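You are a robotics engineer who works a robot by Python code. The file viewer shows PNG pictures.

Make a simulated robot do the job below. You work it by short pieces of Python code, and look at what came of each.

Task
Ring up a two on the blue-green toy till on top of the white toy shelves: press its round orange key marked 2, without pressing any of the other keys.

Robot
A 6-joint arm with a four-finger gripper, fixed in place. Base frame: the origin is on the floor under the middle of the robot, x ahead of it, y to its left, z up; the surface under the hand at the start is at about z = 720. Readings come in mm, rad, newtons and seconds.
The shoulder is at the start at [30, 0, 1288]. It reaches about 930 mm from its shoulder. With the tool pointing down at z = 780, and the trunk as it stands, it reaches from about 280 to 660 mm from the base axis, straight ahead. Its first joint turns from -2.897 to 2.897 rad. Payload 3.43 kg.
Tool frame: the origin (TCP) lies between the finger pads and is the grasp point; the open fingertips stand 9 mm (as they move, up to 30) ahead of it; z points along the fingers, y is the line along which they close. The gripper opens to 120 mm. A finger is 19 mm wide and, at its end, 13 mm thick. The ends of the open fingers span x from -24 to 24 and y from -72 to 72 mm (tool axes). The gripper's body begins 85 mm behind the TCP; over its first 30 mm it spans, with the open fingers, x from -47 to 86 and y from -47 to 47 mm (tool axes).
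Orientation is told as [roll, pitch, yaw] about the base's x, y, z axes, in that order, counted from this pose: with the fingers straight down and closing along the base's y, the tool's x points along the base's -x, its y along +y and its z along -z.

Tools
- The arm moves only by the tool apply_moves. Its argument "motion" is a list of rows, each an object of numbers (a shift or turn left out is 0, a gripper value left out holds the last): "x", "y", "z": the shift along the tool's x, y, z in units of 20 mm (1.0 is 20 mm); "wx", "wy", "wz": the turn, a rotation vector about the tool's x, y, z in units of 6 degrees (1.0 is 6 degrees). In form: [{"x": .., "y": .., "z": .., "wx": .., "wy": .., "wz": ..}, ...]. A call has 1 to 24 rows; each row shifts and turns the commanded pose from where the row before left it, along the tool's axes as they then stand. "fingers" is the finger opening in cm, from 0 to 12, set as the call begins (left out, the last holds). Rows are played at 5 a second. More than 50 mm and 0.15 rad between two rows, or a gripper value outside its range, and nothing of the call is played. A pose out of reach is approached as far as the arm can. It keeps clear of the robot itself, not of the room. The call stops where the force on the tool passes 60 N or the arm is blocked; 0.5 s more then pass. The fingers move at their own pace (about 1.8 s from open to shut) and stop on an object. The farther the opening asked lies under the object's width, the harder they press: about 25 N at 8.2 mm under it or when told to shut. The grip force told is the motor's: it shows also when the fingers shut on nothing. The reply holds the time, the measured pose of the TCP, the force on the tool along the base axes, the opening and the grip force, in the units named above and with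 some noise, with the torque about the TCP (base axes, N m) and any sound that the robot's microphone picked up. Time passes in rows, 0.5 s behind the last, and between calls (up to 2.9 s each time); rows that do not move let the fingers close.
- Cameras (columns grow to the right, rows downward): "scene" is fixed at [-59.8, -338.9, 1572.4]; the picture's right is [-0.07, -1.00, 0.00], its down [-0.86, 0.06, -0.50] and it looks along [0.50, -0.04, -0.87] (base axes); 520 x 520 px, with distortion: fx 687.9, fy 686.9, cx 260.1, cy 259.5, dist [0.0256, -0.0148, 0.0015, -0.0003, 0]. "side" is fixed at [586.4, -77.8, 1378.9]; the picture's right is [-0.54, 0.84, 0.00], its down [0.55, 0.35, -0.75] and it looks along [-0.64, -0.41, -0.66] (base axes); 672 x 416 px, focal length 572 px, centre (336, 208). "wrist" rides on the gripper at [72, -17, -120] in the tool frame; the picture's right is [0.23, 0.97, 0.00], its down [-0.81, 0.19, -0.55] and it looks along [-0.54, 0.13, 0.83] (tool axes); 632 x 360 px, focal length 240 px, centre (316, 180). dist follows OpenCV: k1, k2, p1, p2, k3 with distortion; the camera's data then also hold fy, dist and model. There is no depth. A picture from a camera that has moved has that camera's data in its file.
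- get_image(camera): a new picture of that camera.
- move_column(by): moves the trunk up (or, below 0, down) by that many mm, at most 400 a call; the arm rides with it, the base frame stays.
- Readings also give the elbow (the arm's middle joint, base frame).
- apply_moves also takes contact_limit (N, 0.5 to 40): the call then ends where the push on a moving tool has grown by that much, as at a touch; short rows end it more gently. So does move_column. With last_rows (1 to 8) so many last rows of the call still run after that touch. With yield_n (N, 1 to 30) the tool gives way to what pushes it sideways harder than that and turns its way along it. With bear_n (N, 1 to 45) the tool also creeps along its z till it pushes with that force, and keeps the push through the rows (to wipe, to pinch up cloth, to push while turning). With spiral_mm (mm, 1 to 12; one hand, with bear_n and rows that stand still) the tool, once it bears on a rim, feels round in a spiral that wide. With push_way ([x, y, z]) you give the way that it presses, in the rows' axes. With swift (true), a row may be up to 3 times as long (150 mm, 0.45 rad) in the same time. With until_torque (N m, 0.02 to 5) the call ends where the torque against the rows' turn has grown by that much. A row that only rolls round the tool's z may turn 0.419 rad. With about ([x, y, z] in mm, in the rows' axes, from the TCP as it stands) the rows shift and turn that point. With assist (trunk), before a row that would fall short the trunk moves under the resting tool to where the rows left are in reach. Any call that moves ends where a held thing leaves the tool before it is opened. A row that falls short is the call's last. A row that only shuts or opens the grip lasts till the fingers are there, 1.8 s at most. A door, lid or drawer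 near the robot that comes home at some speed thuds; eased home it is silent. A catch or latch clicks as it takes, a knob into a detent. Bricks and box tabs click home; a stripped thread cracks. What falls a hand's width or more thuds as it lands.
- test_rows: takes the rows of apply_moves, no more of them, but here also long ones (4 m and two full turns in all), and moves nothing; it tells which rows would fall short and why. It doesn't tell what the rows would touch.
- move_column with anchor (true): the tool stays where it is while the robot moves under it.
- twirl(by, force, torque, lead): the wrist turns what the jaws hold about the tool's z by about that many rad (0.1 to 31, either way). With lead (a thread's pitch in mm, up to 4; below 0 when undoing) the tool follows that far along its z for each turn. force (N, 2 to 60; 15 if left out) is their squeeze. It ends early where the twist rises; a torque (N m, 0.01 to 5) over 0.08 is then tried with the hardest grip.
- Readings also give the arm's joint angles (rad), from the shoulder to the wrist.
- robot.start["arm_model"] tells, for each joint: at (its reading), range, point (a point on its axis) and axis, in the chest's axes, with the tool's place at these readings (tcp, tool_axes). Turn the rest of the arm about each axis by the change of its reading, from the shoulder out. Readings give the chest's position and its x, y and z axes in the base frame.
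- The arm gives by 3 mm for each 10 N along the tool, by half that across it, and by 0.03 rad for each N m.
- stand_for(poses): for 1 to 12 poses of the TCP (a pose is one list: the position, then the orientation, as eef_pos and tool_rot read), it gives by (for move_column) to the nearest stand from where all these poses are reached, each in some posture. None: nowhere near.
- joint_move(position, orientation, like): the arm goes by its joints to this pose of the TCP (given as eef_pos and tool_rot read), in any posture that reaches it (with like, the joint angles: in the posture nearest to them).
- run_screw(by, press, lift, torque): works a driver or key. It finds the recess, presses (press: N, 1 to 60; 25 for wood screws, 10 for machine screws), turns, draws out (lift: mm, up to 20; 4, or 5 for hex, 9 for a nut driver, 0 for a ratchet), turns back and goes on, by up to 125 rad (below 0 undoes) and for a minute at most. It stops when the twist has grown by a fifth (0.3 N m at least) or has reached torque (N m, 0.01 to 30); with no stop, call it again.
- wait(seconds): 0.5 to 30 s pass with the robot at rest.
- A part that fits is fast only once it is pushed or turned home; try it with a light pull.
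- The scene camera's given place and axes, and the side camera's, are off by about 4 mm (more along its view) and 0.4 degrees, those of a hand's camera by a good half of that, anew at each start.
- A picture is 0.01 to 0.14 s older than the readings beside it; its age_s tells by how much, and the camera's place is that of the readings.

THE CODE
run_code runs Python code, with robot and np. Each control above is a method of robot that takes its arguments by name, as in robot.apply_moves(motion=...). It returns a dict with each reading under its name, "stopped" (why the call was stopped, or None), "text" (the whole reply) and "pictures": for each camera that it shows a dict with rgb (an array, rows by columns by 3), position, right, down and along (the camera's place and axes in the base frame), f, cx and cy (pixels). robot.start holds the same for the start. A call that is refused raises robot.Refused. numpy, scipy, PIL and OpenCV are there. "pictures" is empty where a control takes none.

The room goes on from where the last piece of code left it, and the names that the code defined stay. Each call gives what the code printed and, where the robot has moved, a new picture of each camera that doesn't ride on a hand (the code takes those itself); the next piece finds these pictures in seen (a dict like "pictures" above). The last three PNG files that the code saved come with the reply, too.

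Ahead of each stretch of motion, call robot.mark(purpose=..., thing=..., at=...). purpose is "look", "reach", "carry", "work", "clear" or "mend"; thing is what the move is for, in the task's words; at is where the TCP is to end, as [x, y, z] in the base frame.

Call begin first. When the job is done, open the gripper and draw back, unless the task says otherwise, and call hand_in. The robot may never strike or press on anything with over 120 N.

Request:
begin()

```text
The code runs in /workdir/runs/start0.
clock: 0.0
eef_pos: [188.1, -517.2, 1075.8]
tool_rot: [0.0, 0.0, 0.0]
contact_force: [-0.3, 0.2, 0.5]
torque: [-0.03, -0.01, -0.02]
grip_width: 119.6
finger_force: 0.0
joint angles: [1.272, 0.775, 0.0, 1.531, 0.0, 0.838, -1.274]
elbow: [109.1, -261.5, 1514.3]
trunk travel left (down, up): [-199.0, 241.0]
chest position: [-0.2, 0.3, 1288.4]
chest axes: [[1.0, 0.0004, 0.0], [-0.0004, 1.0, 0.0], [0.0, 0.0, 1.0]]
at 0 s; pictures: scene, side
```

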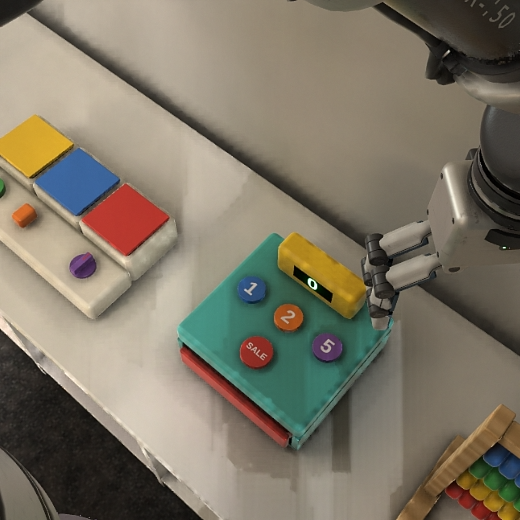

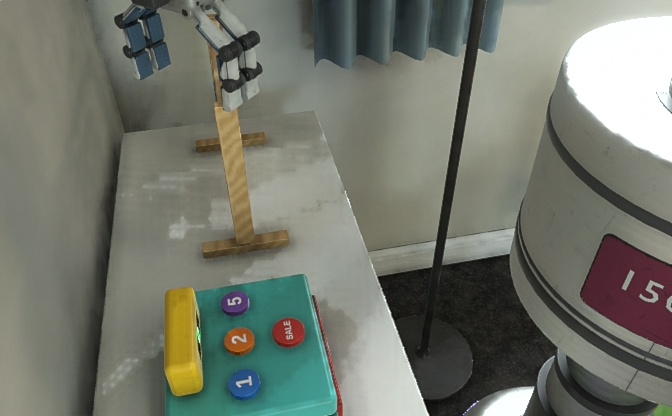

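```python
from PIL import Image
import cv2
print({k:v for k,v in robot.start.items() if k!='pictures'})
P={}
for c in ['scene','side','wrist']:
    r=robot.get_image(camera=c)
    P[c]=r['pictures'][c]
    print(c,{k:v for k,v in P[c].items() if k!='rgb'})
def crop(p,box,s,name):
    im=Image.fromarray(p['rgb']).crop(box)
    im.resize((im.width*s,im.height*s),Image.BICUBIC).save(name)
crop(P['scene'],(170,220,410,460),4,'a.png')
crop(P['side'],(150,260,360,416),5,'b.png')
crop(P['wrist'],(0,0,632,360),2,'c.png')
```

```text
{'stopped': None, 'text': 'clock: 0.0\neef_pos: [188.1, -517.2, 1075.8]\ntool_rot: [0.0, 0.0, 0.0]\ncontact_force: [-0.3, 0.2, 0.5]\ntorque: [-0.03, -0.01, -0.02]\ngrip_width: 119.6\nfinger_force: 0.0\njoint angles: [1.272, 0.775, 0.0, 1.531, 0.0, 0.838, -1.274]\nelbow: [109.1, -261.5, 1514.3]\ntrunk travel left (down, up): [-199.0, 241.0]\nchest position: [-0.2, 0.3, 1288.4]\nchest axes: [[1.0, 0.0004, 0.0], [-0.0004, 1.0, 0.0], [0.0, 0.0, 1.0]]', 'clock': 0.0, 'eef_pos': [188.1, -517.2, 1075.8], 'tool_rot': [0.0, 0.0, 0.0], 'contact_force': [-0.3, 0.2, 0.5], 'torque': [-0.03, -0.01, -0.02], 'grip_width': 119.6, 'finger_force': 0.0, 'joint angles': [1.272, 0.775, 0.0, 1.531, 0.0, 0.838, -1.274], 'elbow': [109.1, -261.5, 1514.3], 'trunk travel left (down, up)': [-199.0, 241.0], 'chest position': [-0.2, 0.3, 1288.4], 'chest axes': [[1.0, 0.0004, 0.0], [-0.0004, 1.0, 0.0], [0.0, 0.0, 1.0]], 'arm_model': {'at': [1.27304, 0.77458, 0.0, 1.52978, 0.0, 0.83723, -1.27339], 'range': [[-2.86234, 2.86234], [-1.46608, 2.05949], [0.0, 0.0], [0.03491, 2.56563], [-2.86234, 2.86234], [-2.00713, 2.00713], [-3.00197, 3.00197]], 'point': [[30.0, 0.0, -163.8], [30.0, 0.0, 0.0], [51.8, -70.9, 75.8], [110.3, -261.7, 226.8], [140.4, -359.6, 184.4], [188.7, -517.2, 35.8],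 [188.7, -517.2, -34.2]], 'axis': [[0.0, 0.0, -1.0], [0.956, 0.2934, 0.0], [0.0, 0.0, 0.0], [0.956, 0.2934, 0.0], [0.218, -0.7101, -0.6695], [0.956, 0.2935, 0.0], [0.0, 0.0, -1.0]], 'slides': [False, False, False, False, False, False, False], 'tcp': [188.7, -517.2, -212.2], 'tool_axes': [[-1.0, -0.0005, 0.0], [-0.0005, 1.0, 0.0], [0.0, 0.0, -1.0]]}}
scene {'position': array([ -59.8, -338.9, 1572.4]), 'right': array([-0.0729, -0.9973,  0.    ]), 'down': array([-0.8649,  0.0632, -0.498 ]), 'along': array([ 0.4967, -0.0363, -0.8672]), 'f': 687.9, 'cx': 260.1, 'cy': 259.5, 'fy': 686.9, 'dist': array([ 0.0256, -0.0148,  0.0015, -0.0003,  0.    ]), 'model': 'radial', 'age_s': 0.124}
side {'position': array([ 586.4,  -77.8, 1378.9]), 'right': array([-0.5387,  0.8425,  0.    ]), 'down': array([ 0.5526,  0.3533, -0.7548]), 'along': array([-0.636 , -0.4066, -0.6559]), 'f': 571.5, 'cx': 336.0, 'cy': 208.0, 'age_s': 0.106}
wrist {'position': array([ 117.7, -534.9, 1195.4]), 'right': array([-2.307e-01,  9.730e-01,  9.000e-04]), 'down': array([0.8107, 0.1916, 0.5532]), 'along': array([ 0.5381,  0.1283, -0.833 ]), 'f': 239.5, 'cx': 316.0, 'cy': 180.0, 'age_s': 0.019}
at 0 s; pictures: a.png, b.png, c.png
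```

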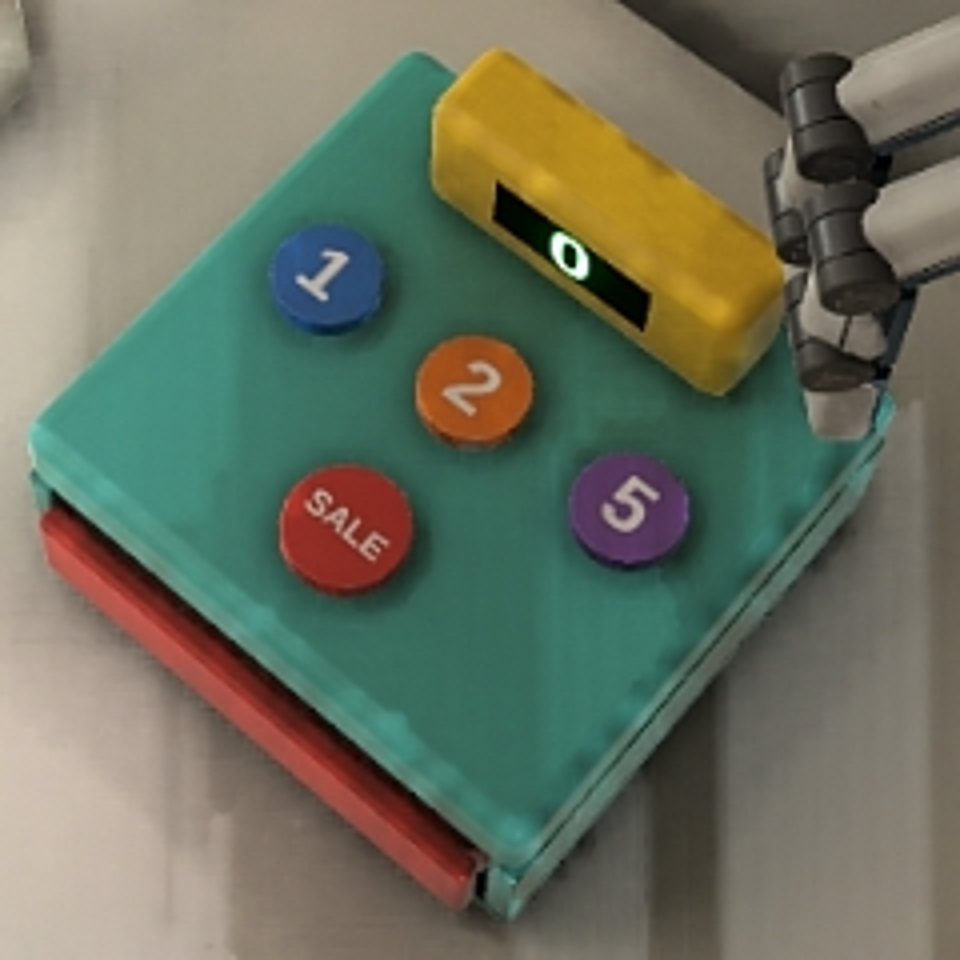

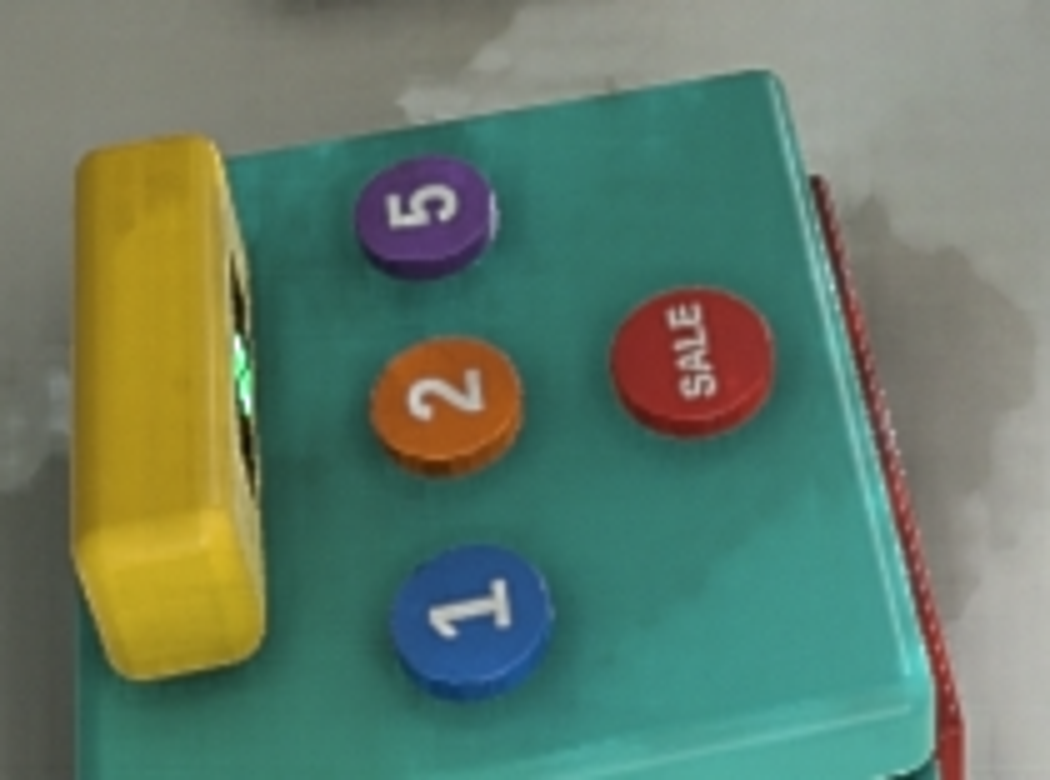

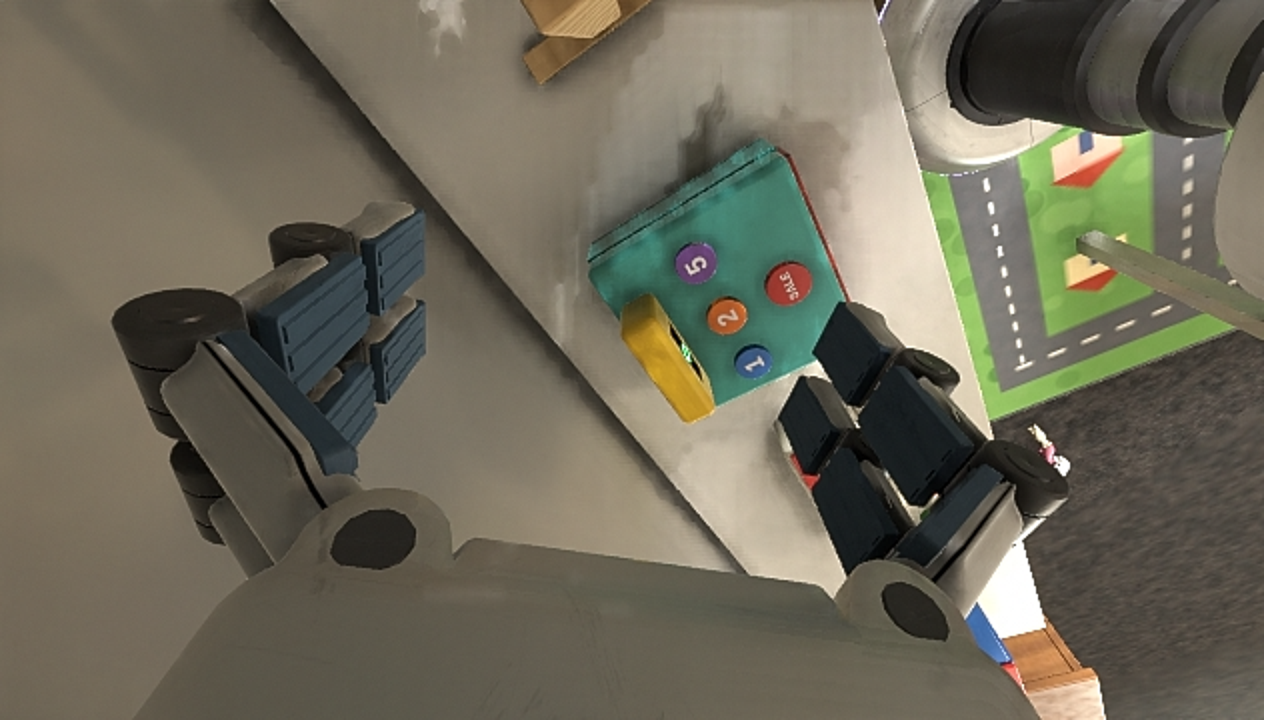

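```python
def ray(p,uv):
    K=np.array([[p['f'],0,p['cx']],[0,p.get('fy',p['f']),p['cy']],[0,0,1]])
    n=cv2.undistortPoints(np.array([[uv]],float),K,np.array(p.get('dist',np.zeros(5)),float))[0,0]
    d=p['right']*n[0]+p['down']*n[1]+p['along']
    return np.array(p['position']),d/np.linalg.norm(d)
def proj(p,X):
    X=np.atleast_2d(X)-p['position']
    C=np.stack([X@p['right'],X@p['down'],X@p['along']],1)
    K=np.array([[p['f'],0,p['cx']],[0,p.get('fy',p['f']),p['cy']],[0,0,1]])
    return cv2.projectPoints(C,np.zeros(3),np.zeros(3),K,np.array(p.get('dist',np.zeros(5)),float))[0][:,0]
def tri(rs):
    A=sum(np.eye(3)-np.outer(d,d) for o,d in rs);b=sum((np.eye(3)-np.outer(d,d))@o for o,d in rs)
    X=np.linalg.solve(A,b)
    return X.round(1),[round(np.linalg.norm(np.cross(X-o,d)),1) for o,d in rs]
def onz(r,z):
    o,d=r;return (o+d*(z-o[2])/d[2]).round(1)
S=lambda u,v:ray(P['scene'],(170+u/4-.5,220+v/4-.5))
D=lambda u,v:ray(P['side'],(150+u/5-.5,260+v/5-.5))
W=lambda u,v:ray(P['wrist'],(u/2-.5,v/2-.5))
pts={'1':(S(327,274),D(472,613),W(754,363)),'2':(S(474,389),D(447,399),W(727,317)),'5':(S(630,506),D(425,210),W(696,264)),'sale':(S(346,527),D(692,353),W(790,284))}
for k,v in pts.items():
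    print(k,tri(v),tri(v[:2]),tri(v[1:]))
print('corner front-right',tri([S(520,850),D(770,75),W(768,148)]))
print('disp top',tri([S(733,335),D(205,140),W(650,305)]),tri([S(438,105),D(222,525),W(706,415)]))
z=tri(pts['2'])[0][2]
print('diam',np.linalg.norm(onz(S(416,389),z)-onz(S(534,389),z)),np.linalg.norm(onz(D(371,402),z)-onz(D(523,396),z)))
for uv in [(270,0),(500,270),(745,572)]: print('back edge',onz(W(*uv),720))
for uv in [(30,12),(200,132),(519,357)]: print('back edge',onz(ray(P['scene'],uv),720))
for uv in [(124,133),(95,400)]: print('back edge',onz(ray(P['side'],uv),720))
crop(P['side'],(100,0,300,130),5,'b.png')
crop(P['scene'],(340,150,520,350),5,'a.png')
```

```text
1 (array([ 341. , -358.4,  806.7]), [np.float64(2.7), np.float64(0.6), np.float64(2.9)]) (array([ 339.6, -357.9,  805.7]), [np.float64(1.2), np.float64(1.2)]) (array([ 342. , -359. ,  808.1]), [np.float64(1.5), np.float64(1.5)])
2 (array([ 298.7, -400.9,  806.2]), [np.float64(3.1), np.float64(0.6), np.float64(3.3)]) (array([ 297.1, -400.5,  805.1]), [np.float64(1.5), np.float64(1.5)]) (array([ 300. , -401.6,  808. ]), [np.float64(1.6), np.float64(1.6)])
5 (array([ 256.5, -443.9,  805.9]), [np.float64(2.7), np.float64(0.8), np.float64(3.1)]) (array([ 255. , -443.3,  805.4]), [np.float64(1.2), np.float64(1.2)]) (array([ 257.6, -444.5,  807.5]), [np.float64(1.6), np.float64(1.6)])
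sale (array([ 255.7, -358.5,  806.4]), [np.float64(2.6), np.float64(0.9), np.float64(2.3)]) (array([ 254.4, -358.3,  805.7]), [np.float64(1.5), np.float64(1.5)]) (array([ 256.8, -359.2,  807.9]), [np.float64(0.8), np.float64(0.8)])
corner front-right (array([ 158.6, -407. ,  784.9]), [np.float64(6.6), np.float64(3.5), np.float64(7.2)])
disp top (array([ 289.8, -477.7,  843.4]), [np.float64(3.8), np.float64(2.1), np.float64(2.4)]) (array([ 374.9, -397.2,  852.1]), [np.float64(5.2), np.float64(3.5), np.float64(8.5)])
diam 36.20082871979593 36.51369606051956
back edge [ 156.5 -821.3  720. ]
back edge [ 344.7 -625.2  720. ]
back edge [ 796.6 -179.7  720. ]
back edge [ 9.699e+02 -8.000e-01  7.200e+02]
back edge [ 670.2 -295.9  720. ]
back edge [ 256.  -703.8  720. ]
back edge [ -15.5 -983.6  720. ]
back edge [ 424.7 -543.8  720. ]
at 0 s; pictures: b.png, a.png
```

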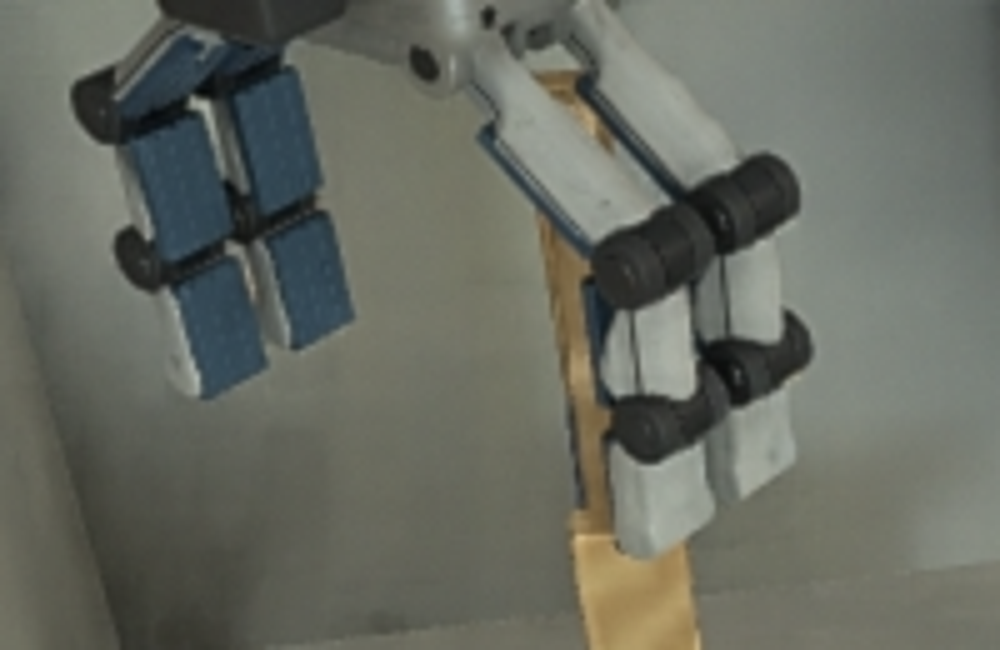

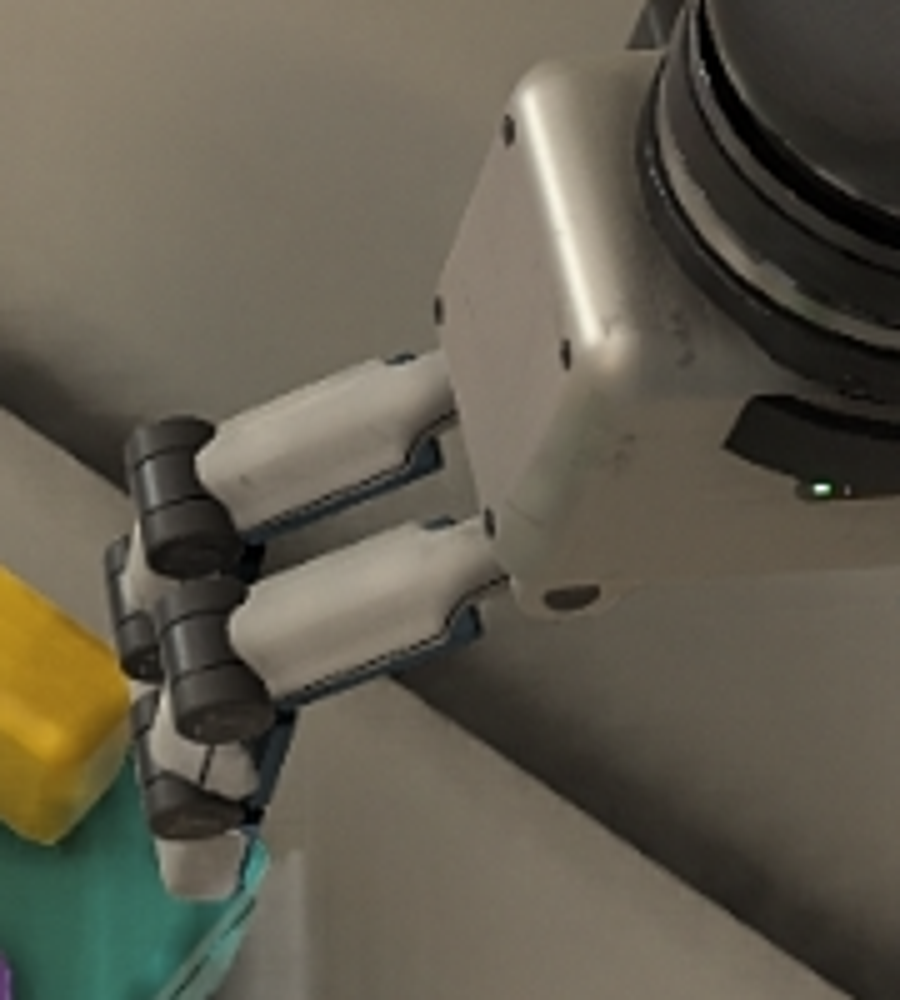

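```python
from scipy.spatial.transform import Rotation as Rot
R0=np.diag([-1.,1,-1])
def Rof(rpy): return Rot.from_euler('xyz',rpy).as_matrix()@R0
def rows_for(p,R,wps):
    rows=[];p=np.array(p,float)
    for q,Q in wps:
        d=R.T@(q-p)/20; w=np.degrees(Rot.from_matrix(R.T@Q).as_rotvec())/6
        rows.append(dict(zip(['x','y','z','wx','wy','wz'],[float(round(a,4)) for a in [*d,*w]])))
        p,R=q,Q
    return rows
foot=onz(ray(P['side'],(245,240)),735);print('abacus foot',foot)
for z in (950,1000,1050): print(onz(ray(P['side'],(227,108)),z))
key=np.array([298.7,-401.0,806.3])
p0=np.array(robot.start['eef_pos']);p3=key+[0,0,62]
p1=p0+[50,52,-35];p2=p3+[0,0,95]
N=14;wps=[]
for i in range(1,N+1):
    t=i/N;s=t*t*(3-2*t)
    q=(1-s)**3*p0+3*(1-s)**2*s*p1+3*(1-s)*s*s*p2+s**3*p3
    wps.append((q,Rof([0,0,-np.pi/4*s])))
rows=rows_for(p0,Rof([0,0,0]),wps)
for w,r in zip(wps,rows):print(w[0].round(),r)
print(robot.test_rows(motion=rows)['text'])
```

```text
abacus foot [ 107.5 -558.3  735. ]
[  70.6 -592.9  950. ]
[ 130.7 -532.9 1000. ]
[ 190.9 -472.8 1050. ]
[ 190. -515. 1074.] {'x': -0.1097, 'y': 0.1141, 'z': 0.0779, 'wx': 0.0, 'wy': 0.0, 'wz': 0.1093}
[ 196. -508. 1070.] {'x': -0.3064, 'y': 0.3265, 'z': 0.2323, 'wx': 0.0, 'wy': 0.0, 'wz': 0.3061}
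[ 206. -498. 1062.] {'x': -0.4598, 'y': 0.5237, 'z': 0.3966, 'wx': 0.0, 'wy': 0.0, 'wz': 0.4701}
[ 219. -485. 1050.] {'x': -0.5571, 'y': 0.7029, 'z': 0.5749, 'wx': 0.0, 'wy': 0.0, 'wz': 0.6013}
[ 233. -471. 1035.] {'x': -0.5875, 'y': 0.8478, 'z': 0.7599, 'wx': 0.0, 'wy': 0.0, 'wz': 0.6997}
[ 248. -455. 1016.] {'x': -0.5498, 'y': 0.9348, 'z': 0.9362, 'wx': 0.0, 'wy': 0.0, 'wz': 0.7653}
[ 262. -440.  995.] {'x': -0.4561, 'y': 0.9429, 'z': 1.0848, 'wx': 0.0, 'wy': 0.0, 'wz': 0.7981}
[ 275. -426.  971.] {'x': -0.3312, 'y': 0.8636, 'z': 1.1868, 'wx': 0.0, 'wy': 0.0, 'wz': 0.7981}
[ 285. -415.  946.] {'x': -0.205, 'y': 0.7078, 'z': 1.2253, 'wx': 0.0, 'wy': 0.0, 'wz': 0.7653}
[ 292. -408.  923.] {'x': -0.1032, 'y': 0.506, 'z': 1.1883, 'wx': 0.0, 'wy': 0.0, 'wz': 0.6997}
[ 296. -404.  901.] {'x': -0.0386, 'y': 0.3013, 'z': 1.0682, 'wx': 0.0, 'wy': 0.0, 'wz': 0.6013}
[ 298. -402.  884.] {'x': -0.0088, 'y': 0.136, 'z': 0.8628, 'wx': 0.0, 'wy': 0.0, 'wz': 0.4701}
[ 299. -401.  872.] {'x': -0.0005, 'y': 0.0369, 'z': 0.5739, 'wx': 0.0, 'wy': 0.0, 'wz': 0.3061}
[ 299. -401.  868.] {'x': 0.0, 'y': 0.0028, 'z': 0.2072, 'wx': 0.0, 'wy': 0.0, 'wz': 0.1093}
every row is in reach
at 0 s; pictures: scene, side
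```

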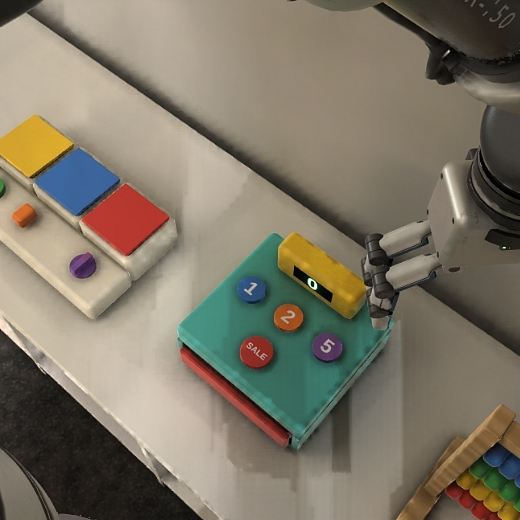

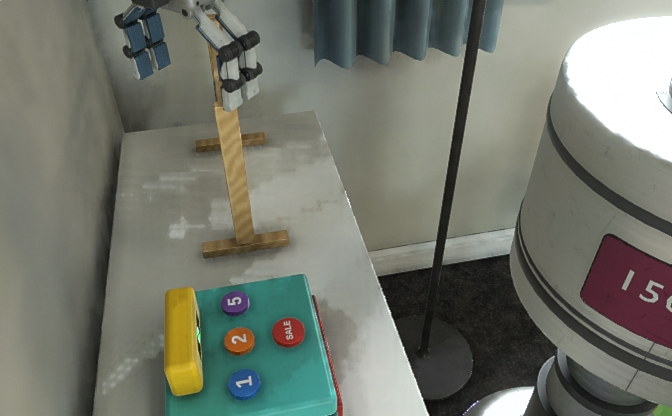

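```python
robot.mark(purpose='reach',thing='round orange key marked 2',at=p3.tolist())
r=robot.apply_moves(motion=rows,fingers=0)
print(r['text'])
Q={c:robot.get_image(camera=c)['pictures'][c] for c in ['scene','side','wrist']}
crop(Q['scene'],(170,200,410,440),4,'a.png')
crop(Q['side'],(130,200,360,416),4,'b.png')
crop(Q['wrist'],(0,0,632,360),2,'c.png')
print(proj(Q['wrist'],key)*2)
```

```text
clock: 3.2
eef_pos: [298.9, -401.4, 869.2]
tool_rot: [0.0, 0.002, -0.784]
contact_force: [0.7, 0.5, -0.7]
torque: [-0.02, -0.02, 0.01]
grip_width: 0.1
finger_force: 20.7
joint angles: [0.979, 1.119, 0.0, 1.665, 0.0, 0.361, -0.194]
elbow: [216.3, -279.2, 1409.3]
joints allow a turn about the tool's z of: [3.142, -2.793]
trunk travel left (down, up): [-199.0, 241.0]
chest position: [-0.2, 0.3, 1288.4]
chest axes: [[1.0, 0.0, 0.0], [0.0, 1.0, 0.0], [0.0, 0.0, 1.0]]
[[629.52117961 262.27490958]]
at 3 s; pictures: scene, side, a.png, b.png, c.png
```

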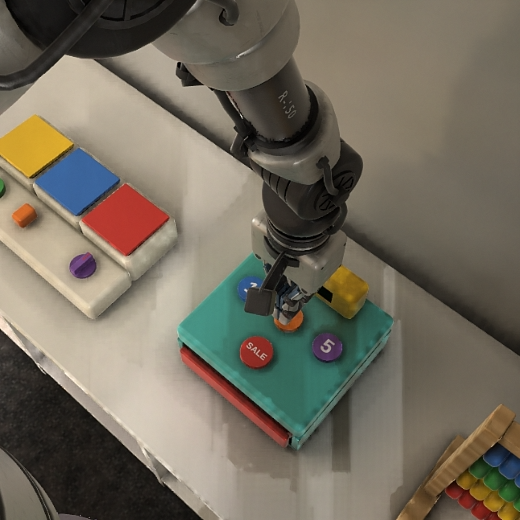

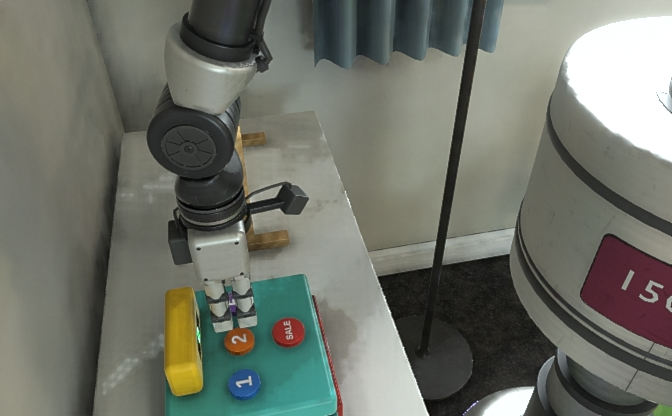

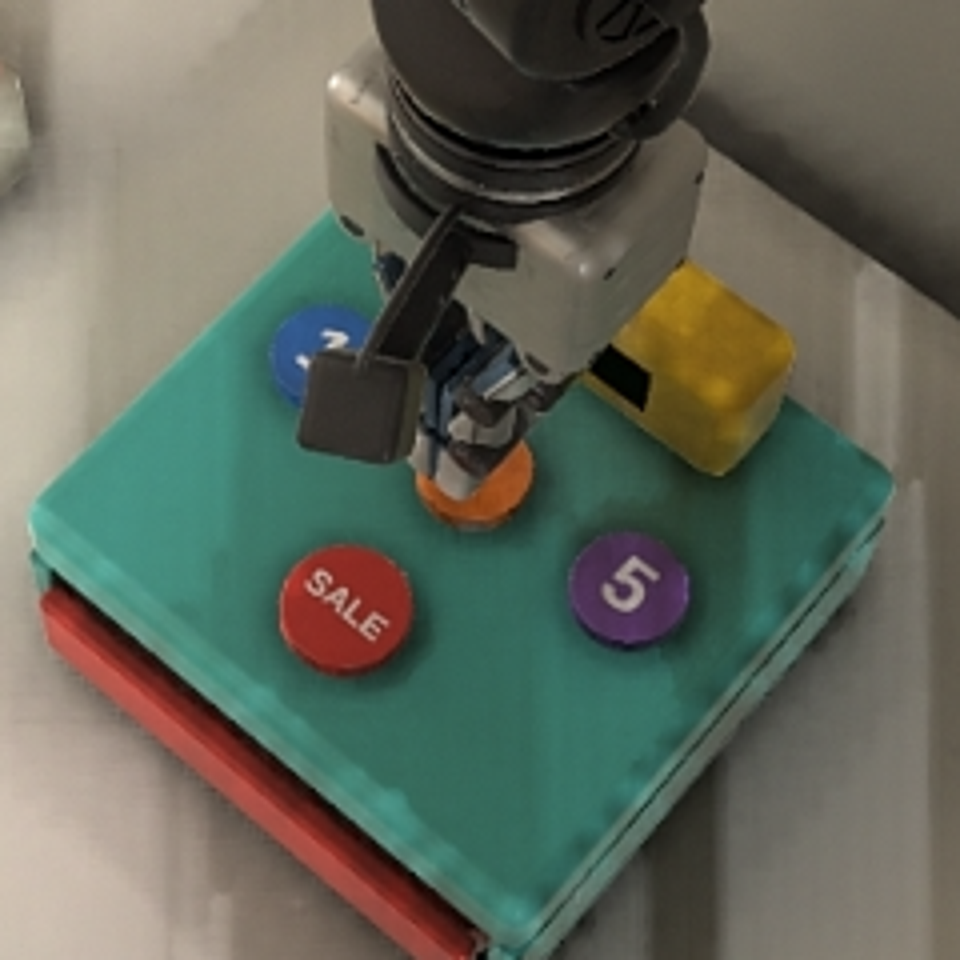

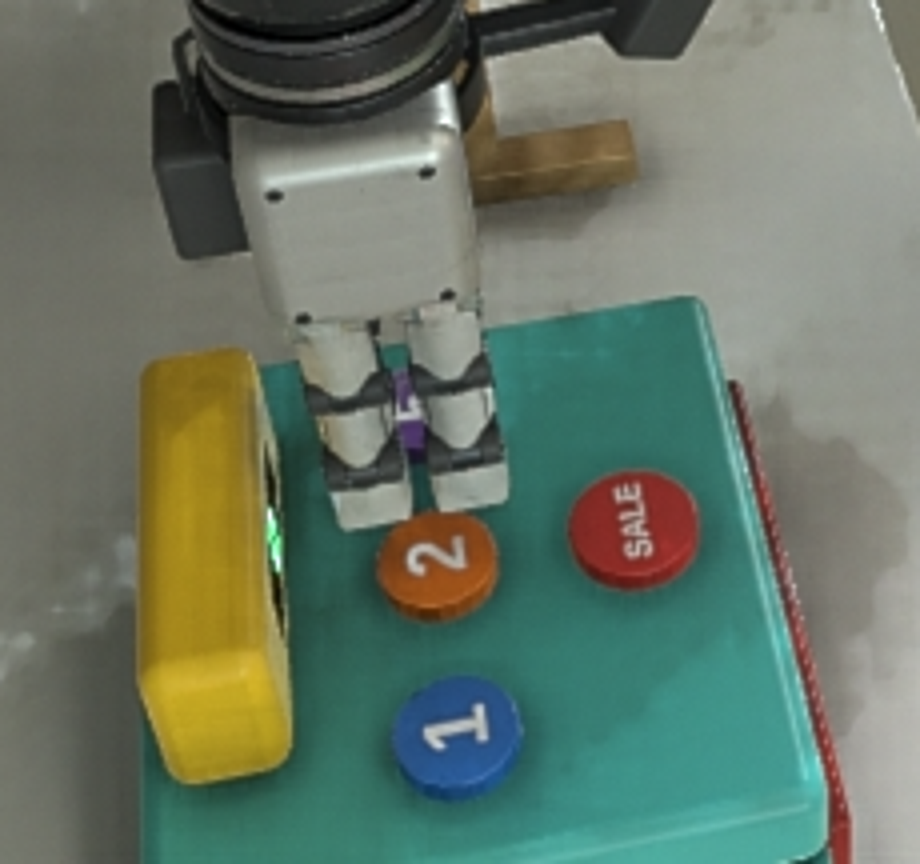

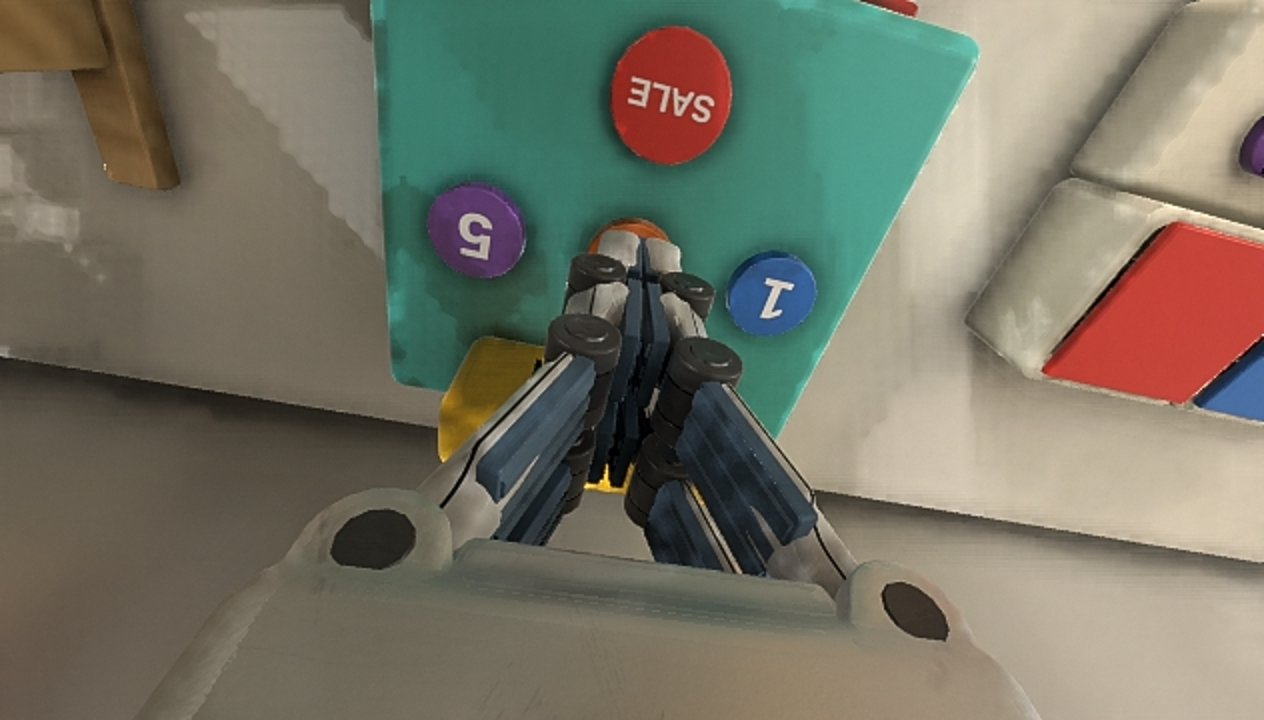

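```python
W2=lambda u,v:ray(Q['wrist'],(u/2-.5,v/2-.5))
E={}
for k,uv in {'1':(772,297),'5':(475,233),'sale':(671,95)}.items():
    E[k]=tri([*pts[k],W2(*uv)])[0]
    print(k,E[k],tri([pts[k][2],W2(*uv)]),onz(W2(*uv),806))
tcp=np.array(r['eef_pos']);Rn=Rof(r['tool_rot'])
for dz in (20,25,30):
    print(dz,(proj(Q['side'],[tcp+Rn@[24,12,dz],tcp+Rn@[-24,12,dz]])+.5-[130,200])*4,(proj(Q['wrist'],tcp+Rn@[24,0,dz])+.5)*2)
```

```text
1 [ 341.3 -358.3  807.1] (array([ 345.1, -358.1,  803.6]), [np.float64(0.5), np.float64(0.5)]) [ 343.1 -358.2  806. ]
5 [ 256.3 -444.3  806.6] (array([ 257.1, -445.5,  808.6]), [np.float64(1.3), np.float64(1.3)]) [ 256.2 -446.1  806. ]
sale [ 255.6 -358.3  806.4] (array([ 256.4, -358.6,  806.8]), [np.float64(1.5), np.float64(1.5)]) [ 255.2 -357.8  806. ]
20 [[506.91923554 489.37309632]
 [338.05793755 519.05405889]] [[646.99355667 245.02204806]]
25 [[508.53887573 500.17303678]
 [340.54611299 529.83339347]] [[646.60395703 239.42758921]]
30 [[510.14249631 510.86615667]
 [343.00938654 540.50484744]] [[646.23550998 234.13687108]]
at 3 s; pictures: none, as the robot has not moved
```

```python
robot.mark(purpose='work',thing='round orange key marked 2',at=[299,-401.4,827])
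down=[5]*6+[3,2]+[1.5]*10
up=[-4,-8,-10,-8]
r=robot.apply_moves(motion=[{'z':d/20} for d in down+up],contact_limit=9,last_rows=4)
print(r['text'],r['stopped'])
Q={c:robot.get_image(camera=c)['pictures'][c] for c in ['scene','side','wrist']}
crop(Q['scene'],(170,200,410,440),4,'a.png')
crop(Q['side'],(150,260,360,416),5,'b.png')
crop(Q['wrist'],(0,0,632,360),2,'c.png')
```

```text
clock: 6.9
eef_pos: [299.0, -400.9, 867.0]
tool_rot: [0.0, 0.0, -0.784]
contact_force: [-0.4, 0.4, 0.0]
torque: [0.02, -0.01, 0.0]
grip_width: 0.1
finger_force: 21.2
joint angles: [0.979, 1.124, 0.0, 1.663, 0.0, 0.358, -0.194]
elbow: [213.8, -277.8, 1409.9]
joints allow a turn about the tool's z of: [3.142, -2.793]
a touch in row 10; it went on from row 19
trunk travel left (down, up): [-200.0, 240.0]
chest position: [-0.3, 0.4, 1288.4]
chest axes: [[1.0, 0.0, 0.0001], [0.0, 1.0, -0.0001], [-0.0001, 0.0001, 1.0]]
heard: click, click None
at 7 s; pictures: scene, side, a.png, b.png, c.png
```

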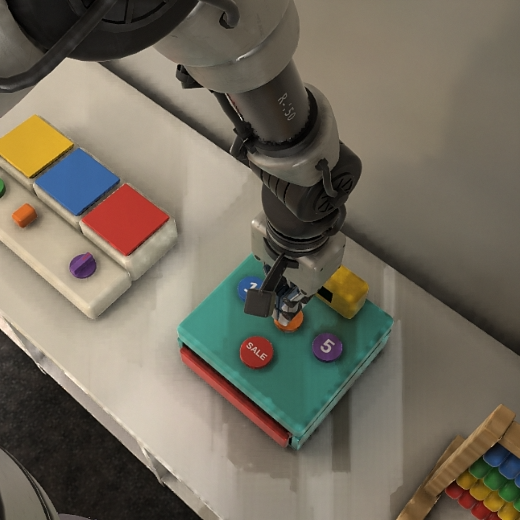

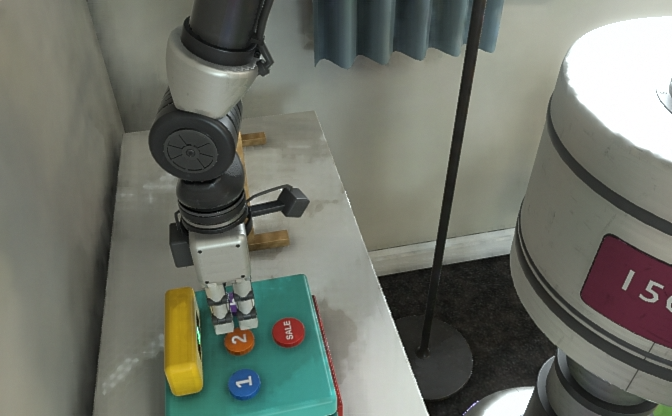

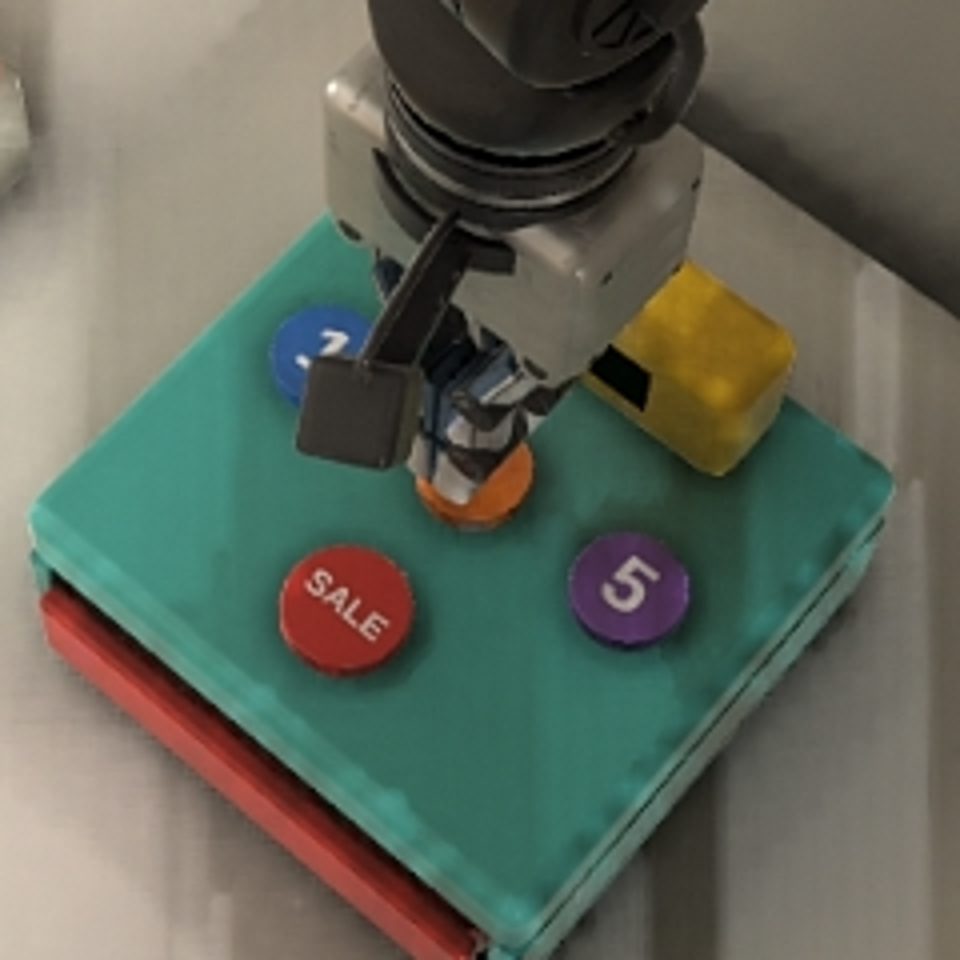

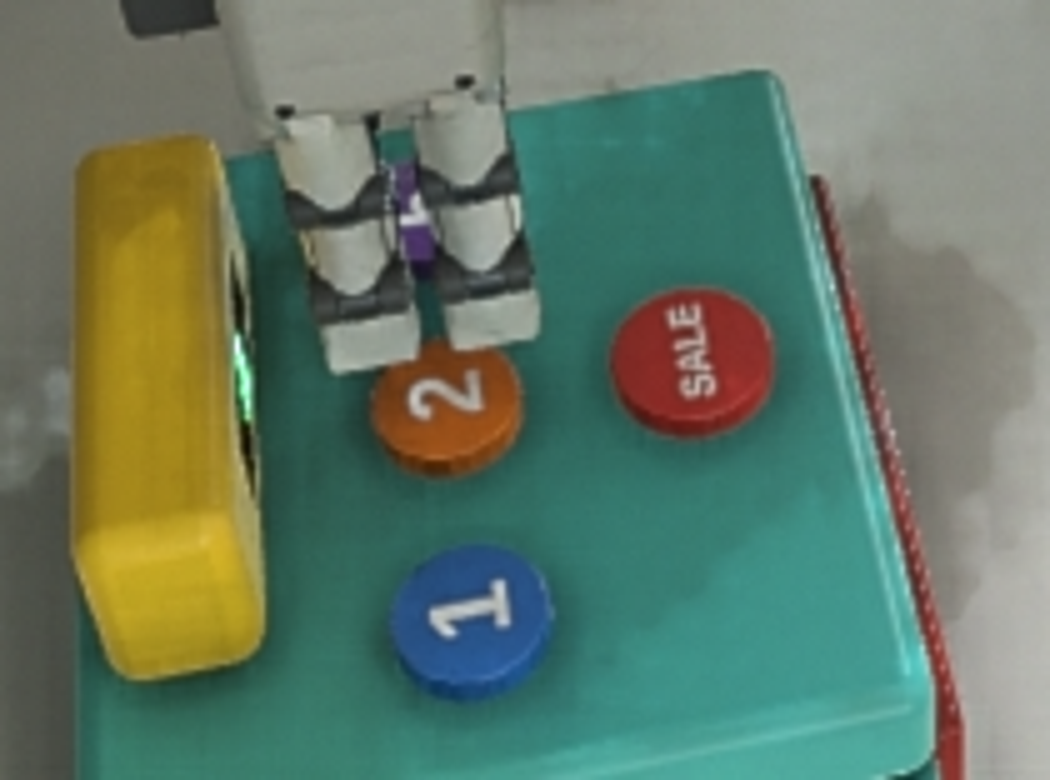

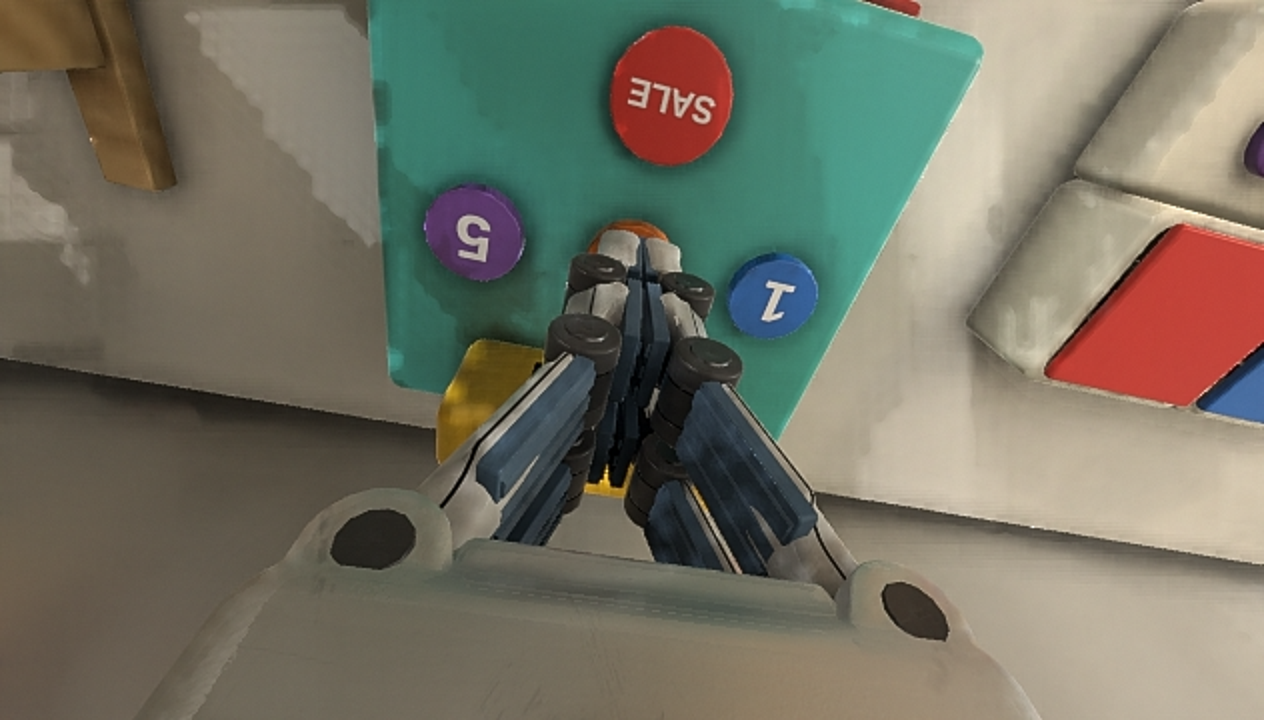

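```python
p=np.array(r['eef_pos']);Rn=Rof(r['tool_rot']);goal=p+[0,0,170]
N=10
wps=[(p+(goal-p)*((i/N)**2*(3-2*i/N)),Rn) for i in range(1,N+1)]
robot.mark(purpose='clear',thing='round orange key marked 2',at=goal.tolist())
r=robot.apply_moves(motion=rows_for(p,Rn,wps),fingers=12)
print(r['text'],r['stopped'])
Q={c:robot.get_image(camera=c)['pictures'][c] for c in ['scene','wrist']}
crop(Q['scene'],(170,220,410,460),4,'a.png')
crop(Q['wrist'],(216,40,416,200),5,'c.png')
```

```text
clock: 9.4
eef_pos: [298.1, -401.1, 1036.2]
tool_rot: [-0.002, 0.0, -0.784]
contact_force: [-0.1, 0.5, 0.1]
torque: [0.05, 0.0, -0.02]
grip_width: 119.9
finger_force: 0.0
joint angles: [0.979, 0.728, 0.0, 1.791, -0.002, 0.625, -0.192]
elbow: [178.3, -218.9, 1527.2]
joints allow a turn about the tool's z of: [3.142, -2.793]
trunk travel left (down, up): [-200.0, 240.0]
chest position: [-0.2, 0.3, 1288.3]
chest axes: [[1.0, 0.0, 0.0], [0.0, 1.0, 0.0], [0.0, 0.0, 1.0]] None
at 9 s; pictures: scene, side, a.png, c.png
```

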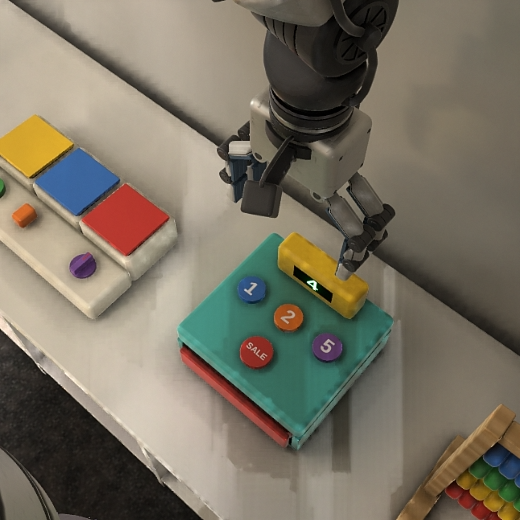

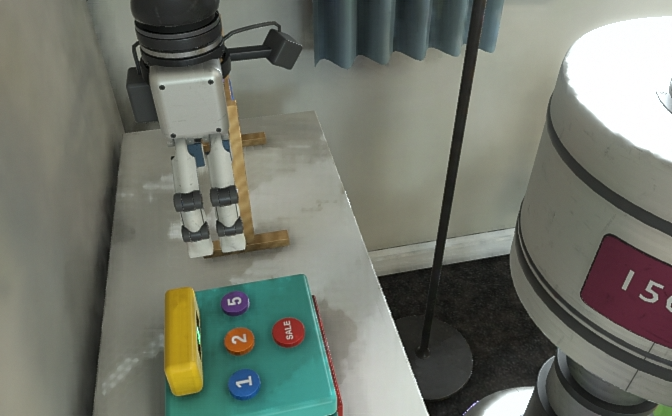

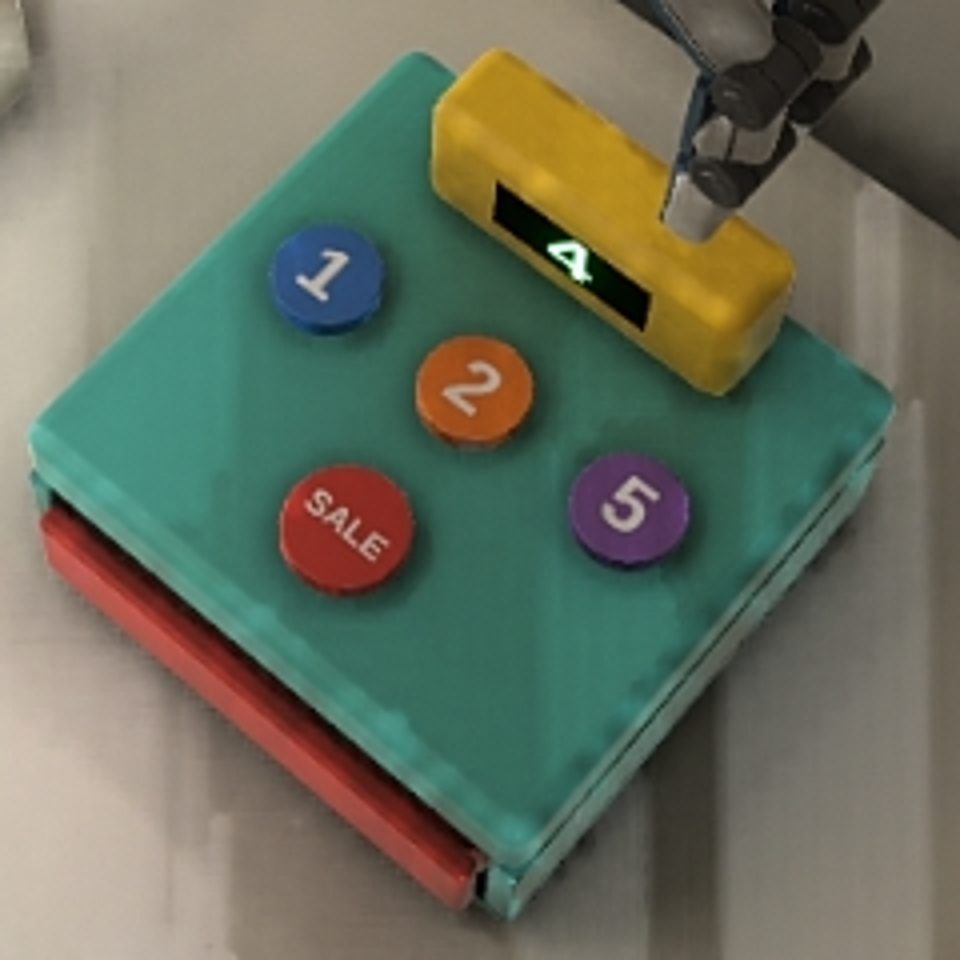

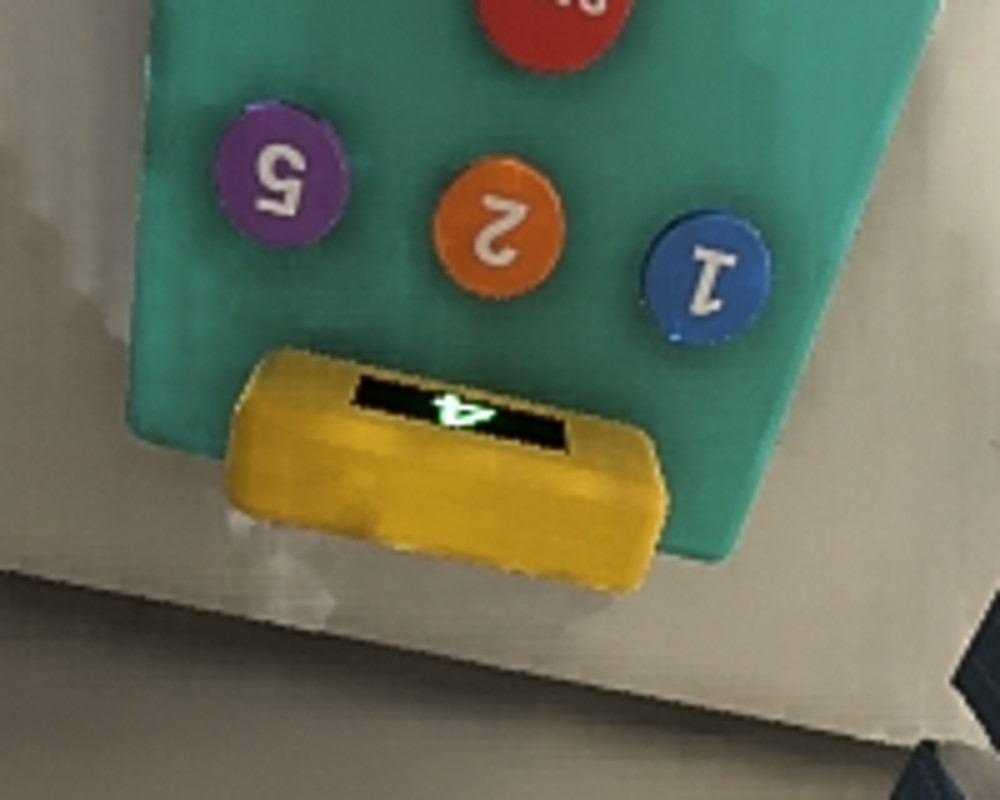

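```python
r=robot.wait(seconds=30)
print(r['text'])
Q={c:robot.get_image(camera=c)['pictures'][c] for c in ['scene']}
crop(Q['scene'],(170,220,410,460),4,'a.png')
```

```text
clock: 39.4
eef_pos: [298.2, -401.1, 1036.2]
tool_rot: [-0.002, 0.0, -0.784]
contact_force: [0.3, -0.4, -0.1]
mean force: [0.0, 0.0, -0.01]
torque: [0.0, 0.0, -0.01]
grip_width: 119.9
finger_force: 0.1
joint angles: [0.979, 0.728, 0.0, 1.791, -0.002, 0.625, -0.192]
elbow: [178.3, -218.9, 1527.2]
trunk travel left (down, up): [-200.0, 240.0]
chest position: [-0.2, 0.3, 1288.4]
chest axes: [[1.0, 0.0, 0.0], [0.0, 1.0, 0.0], [0.0, 0.0, 1.0]]
at 39 s; pictures: scene, side, a.png
```

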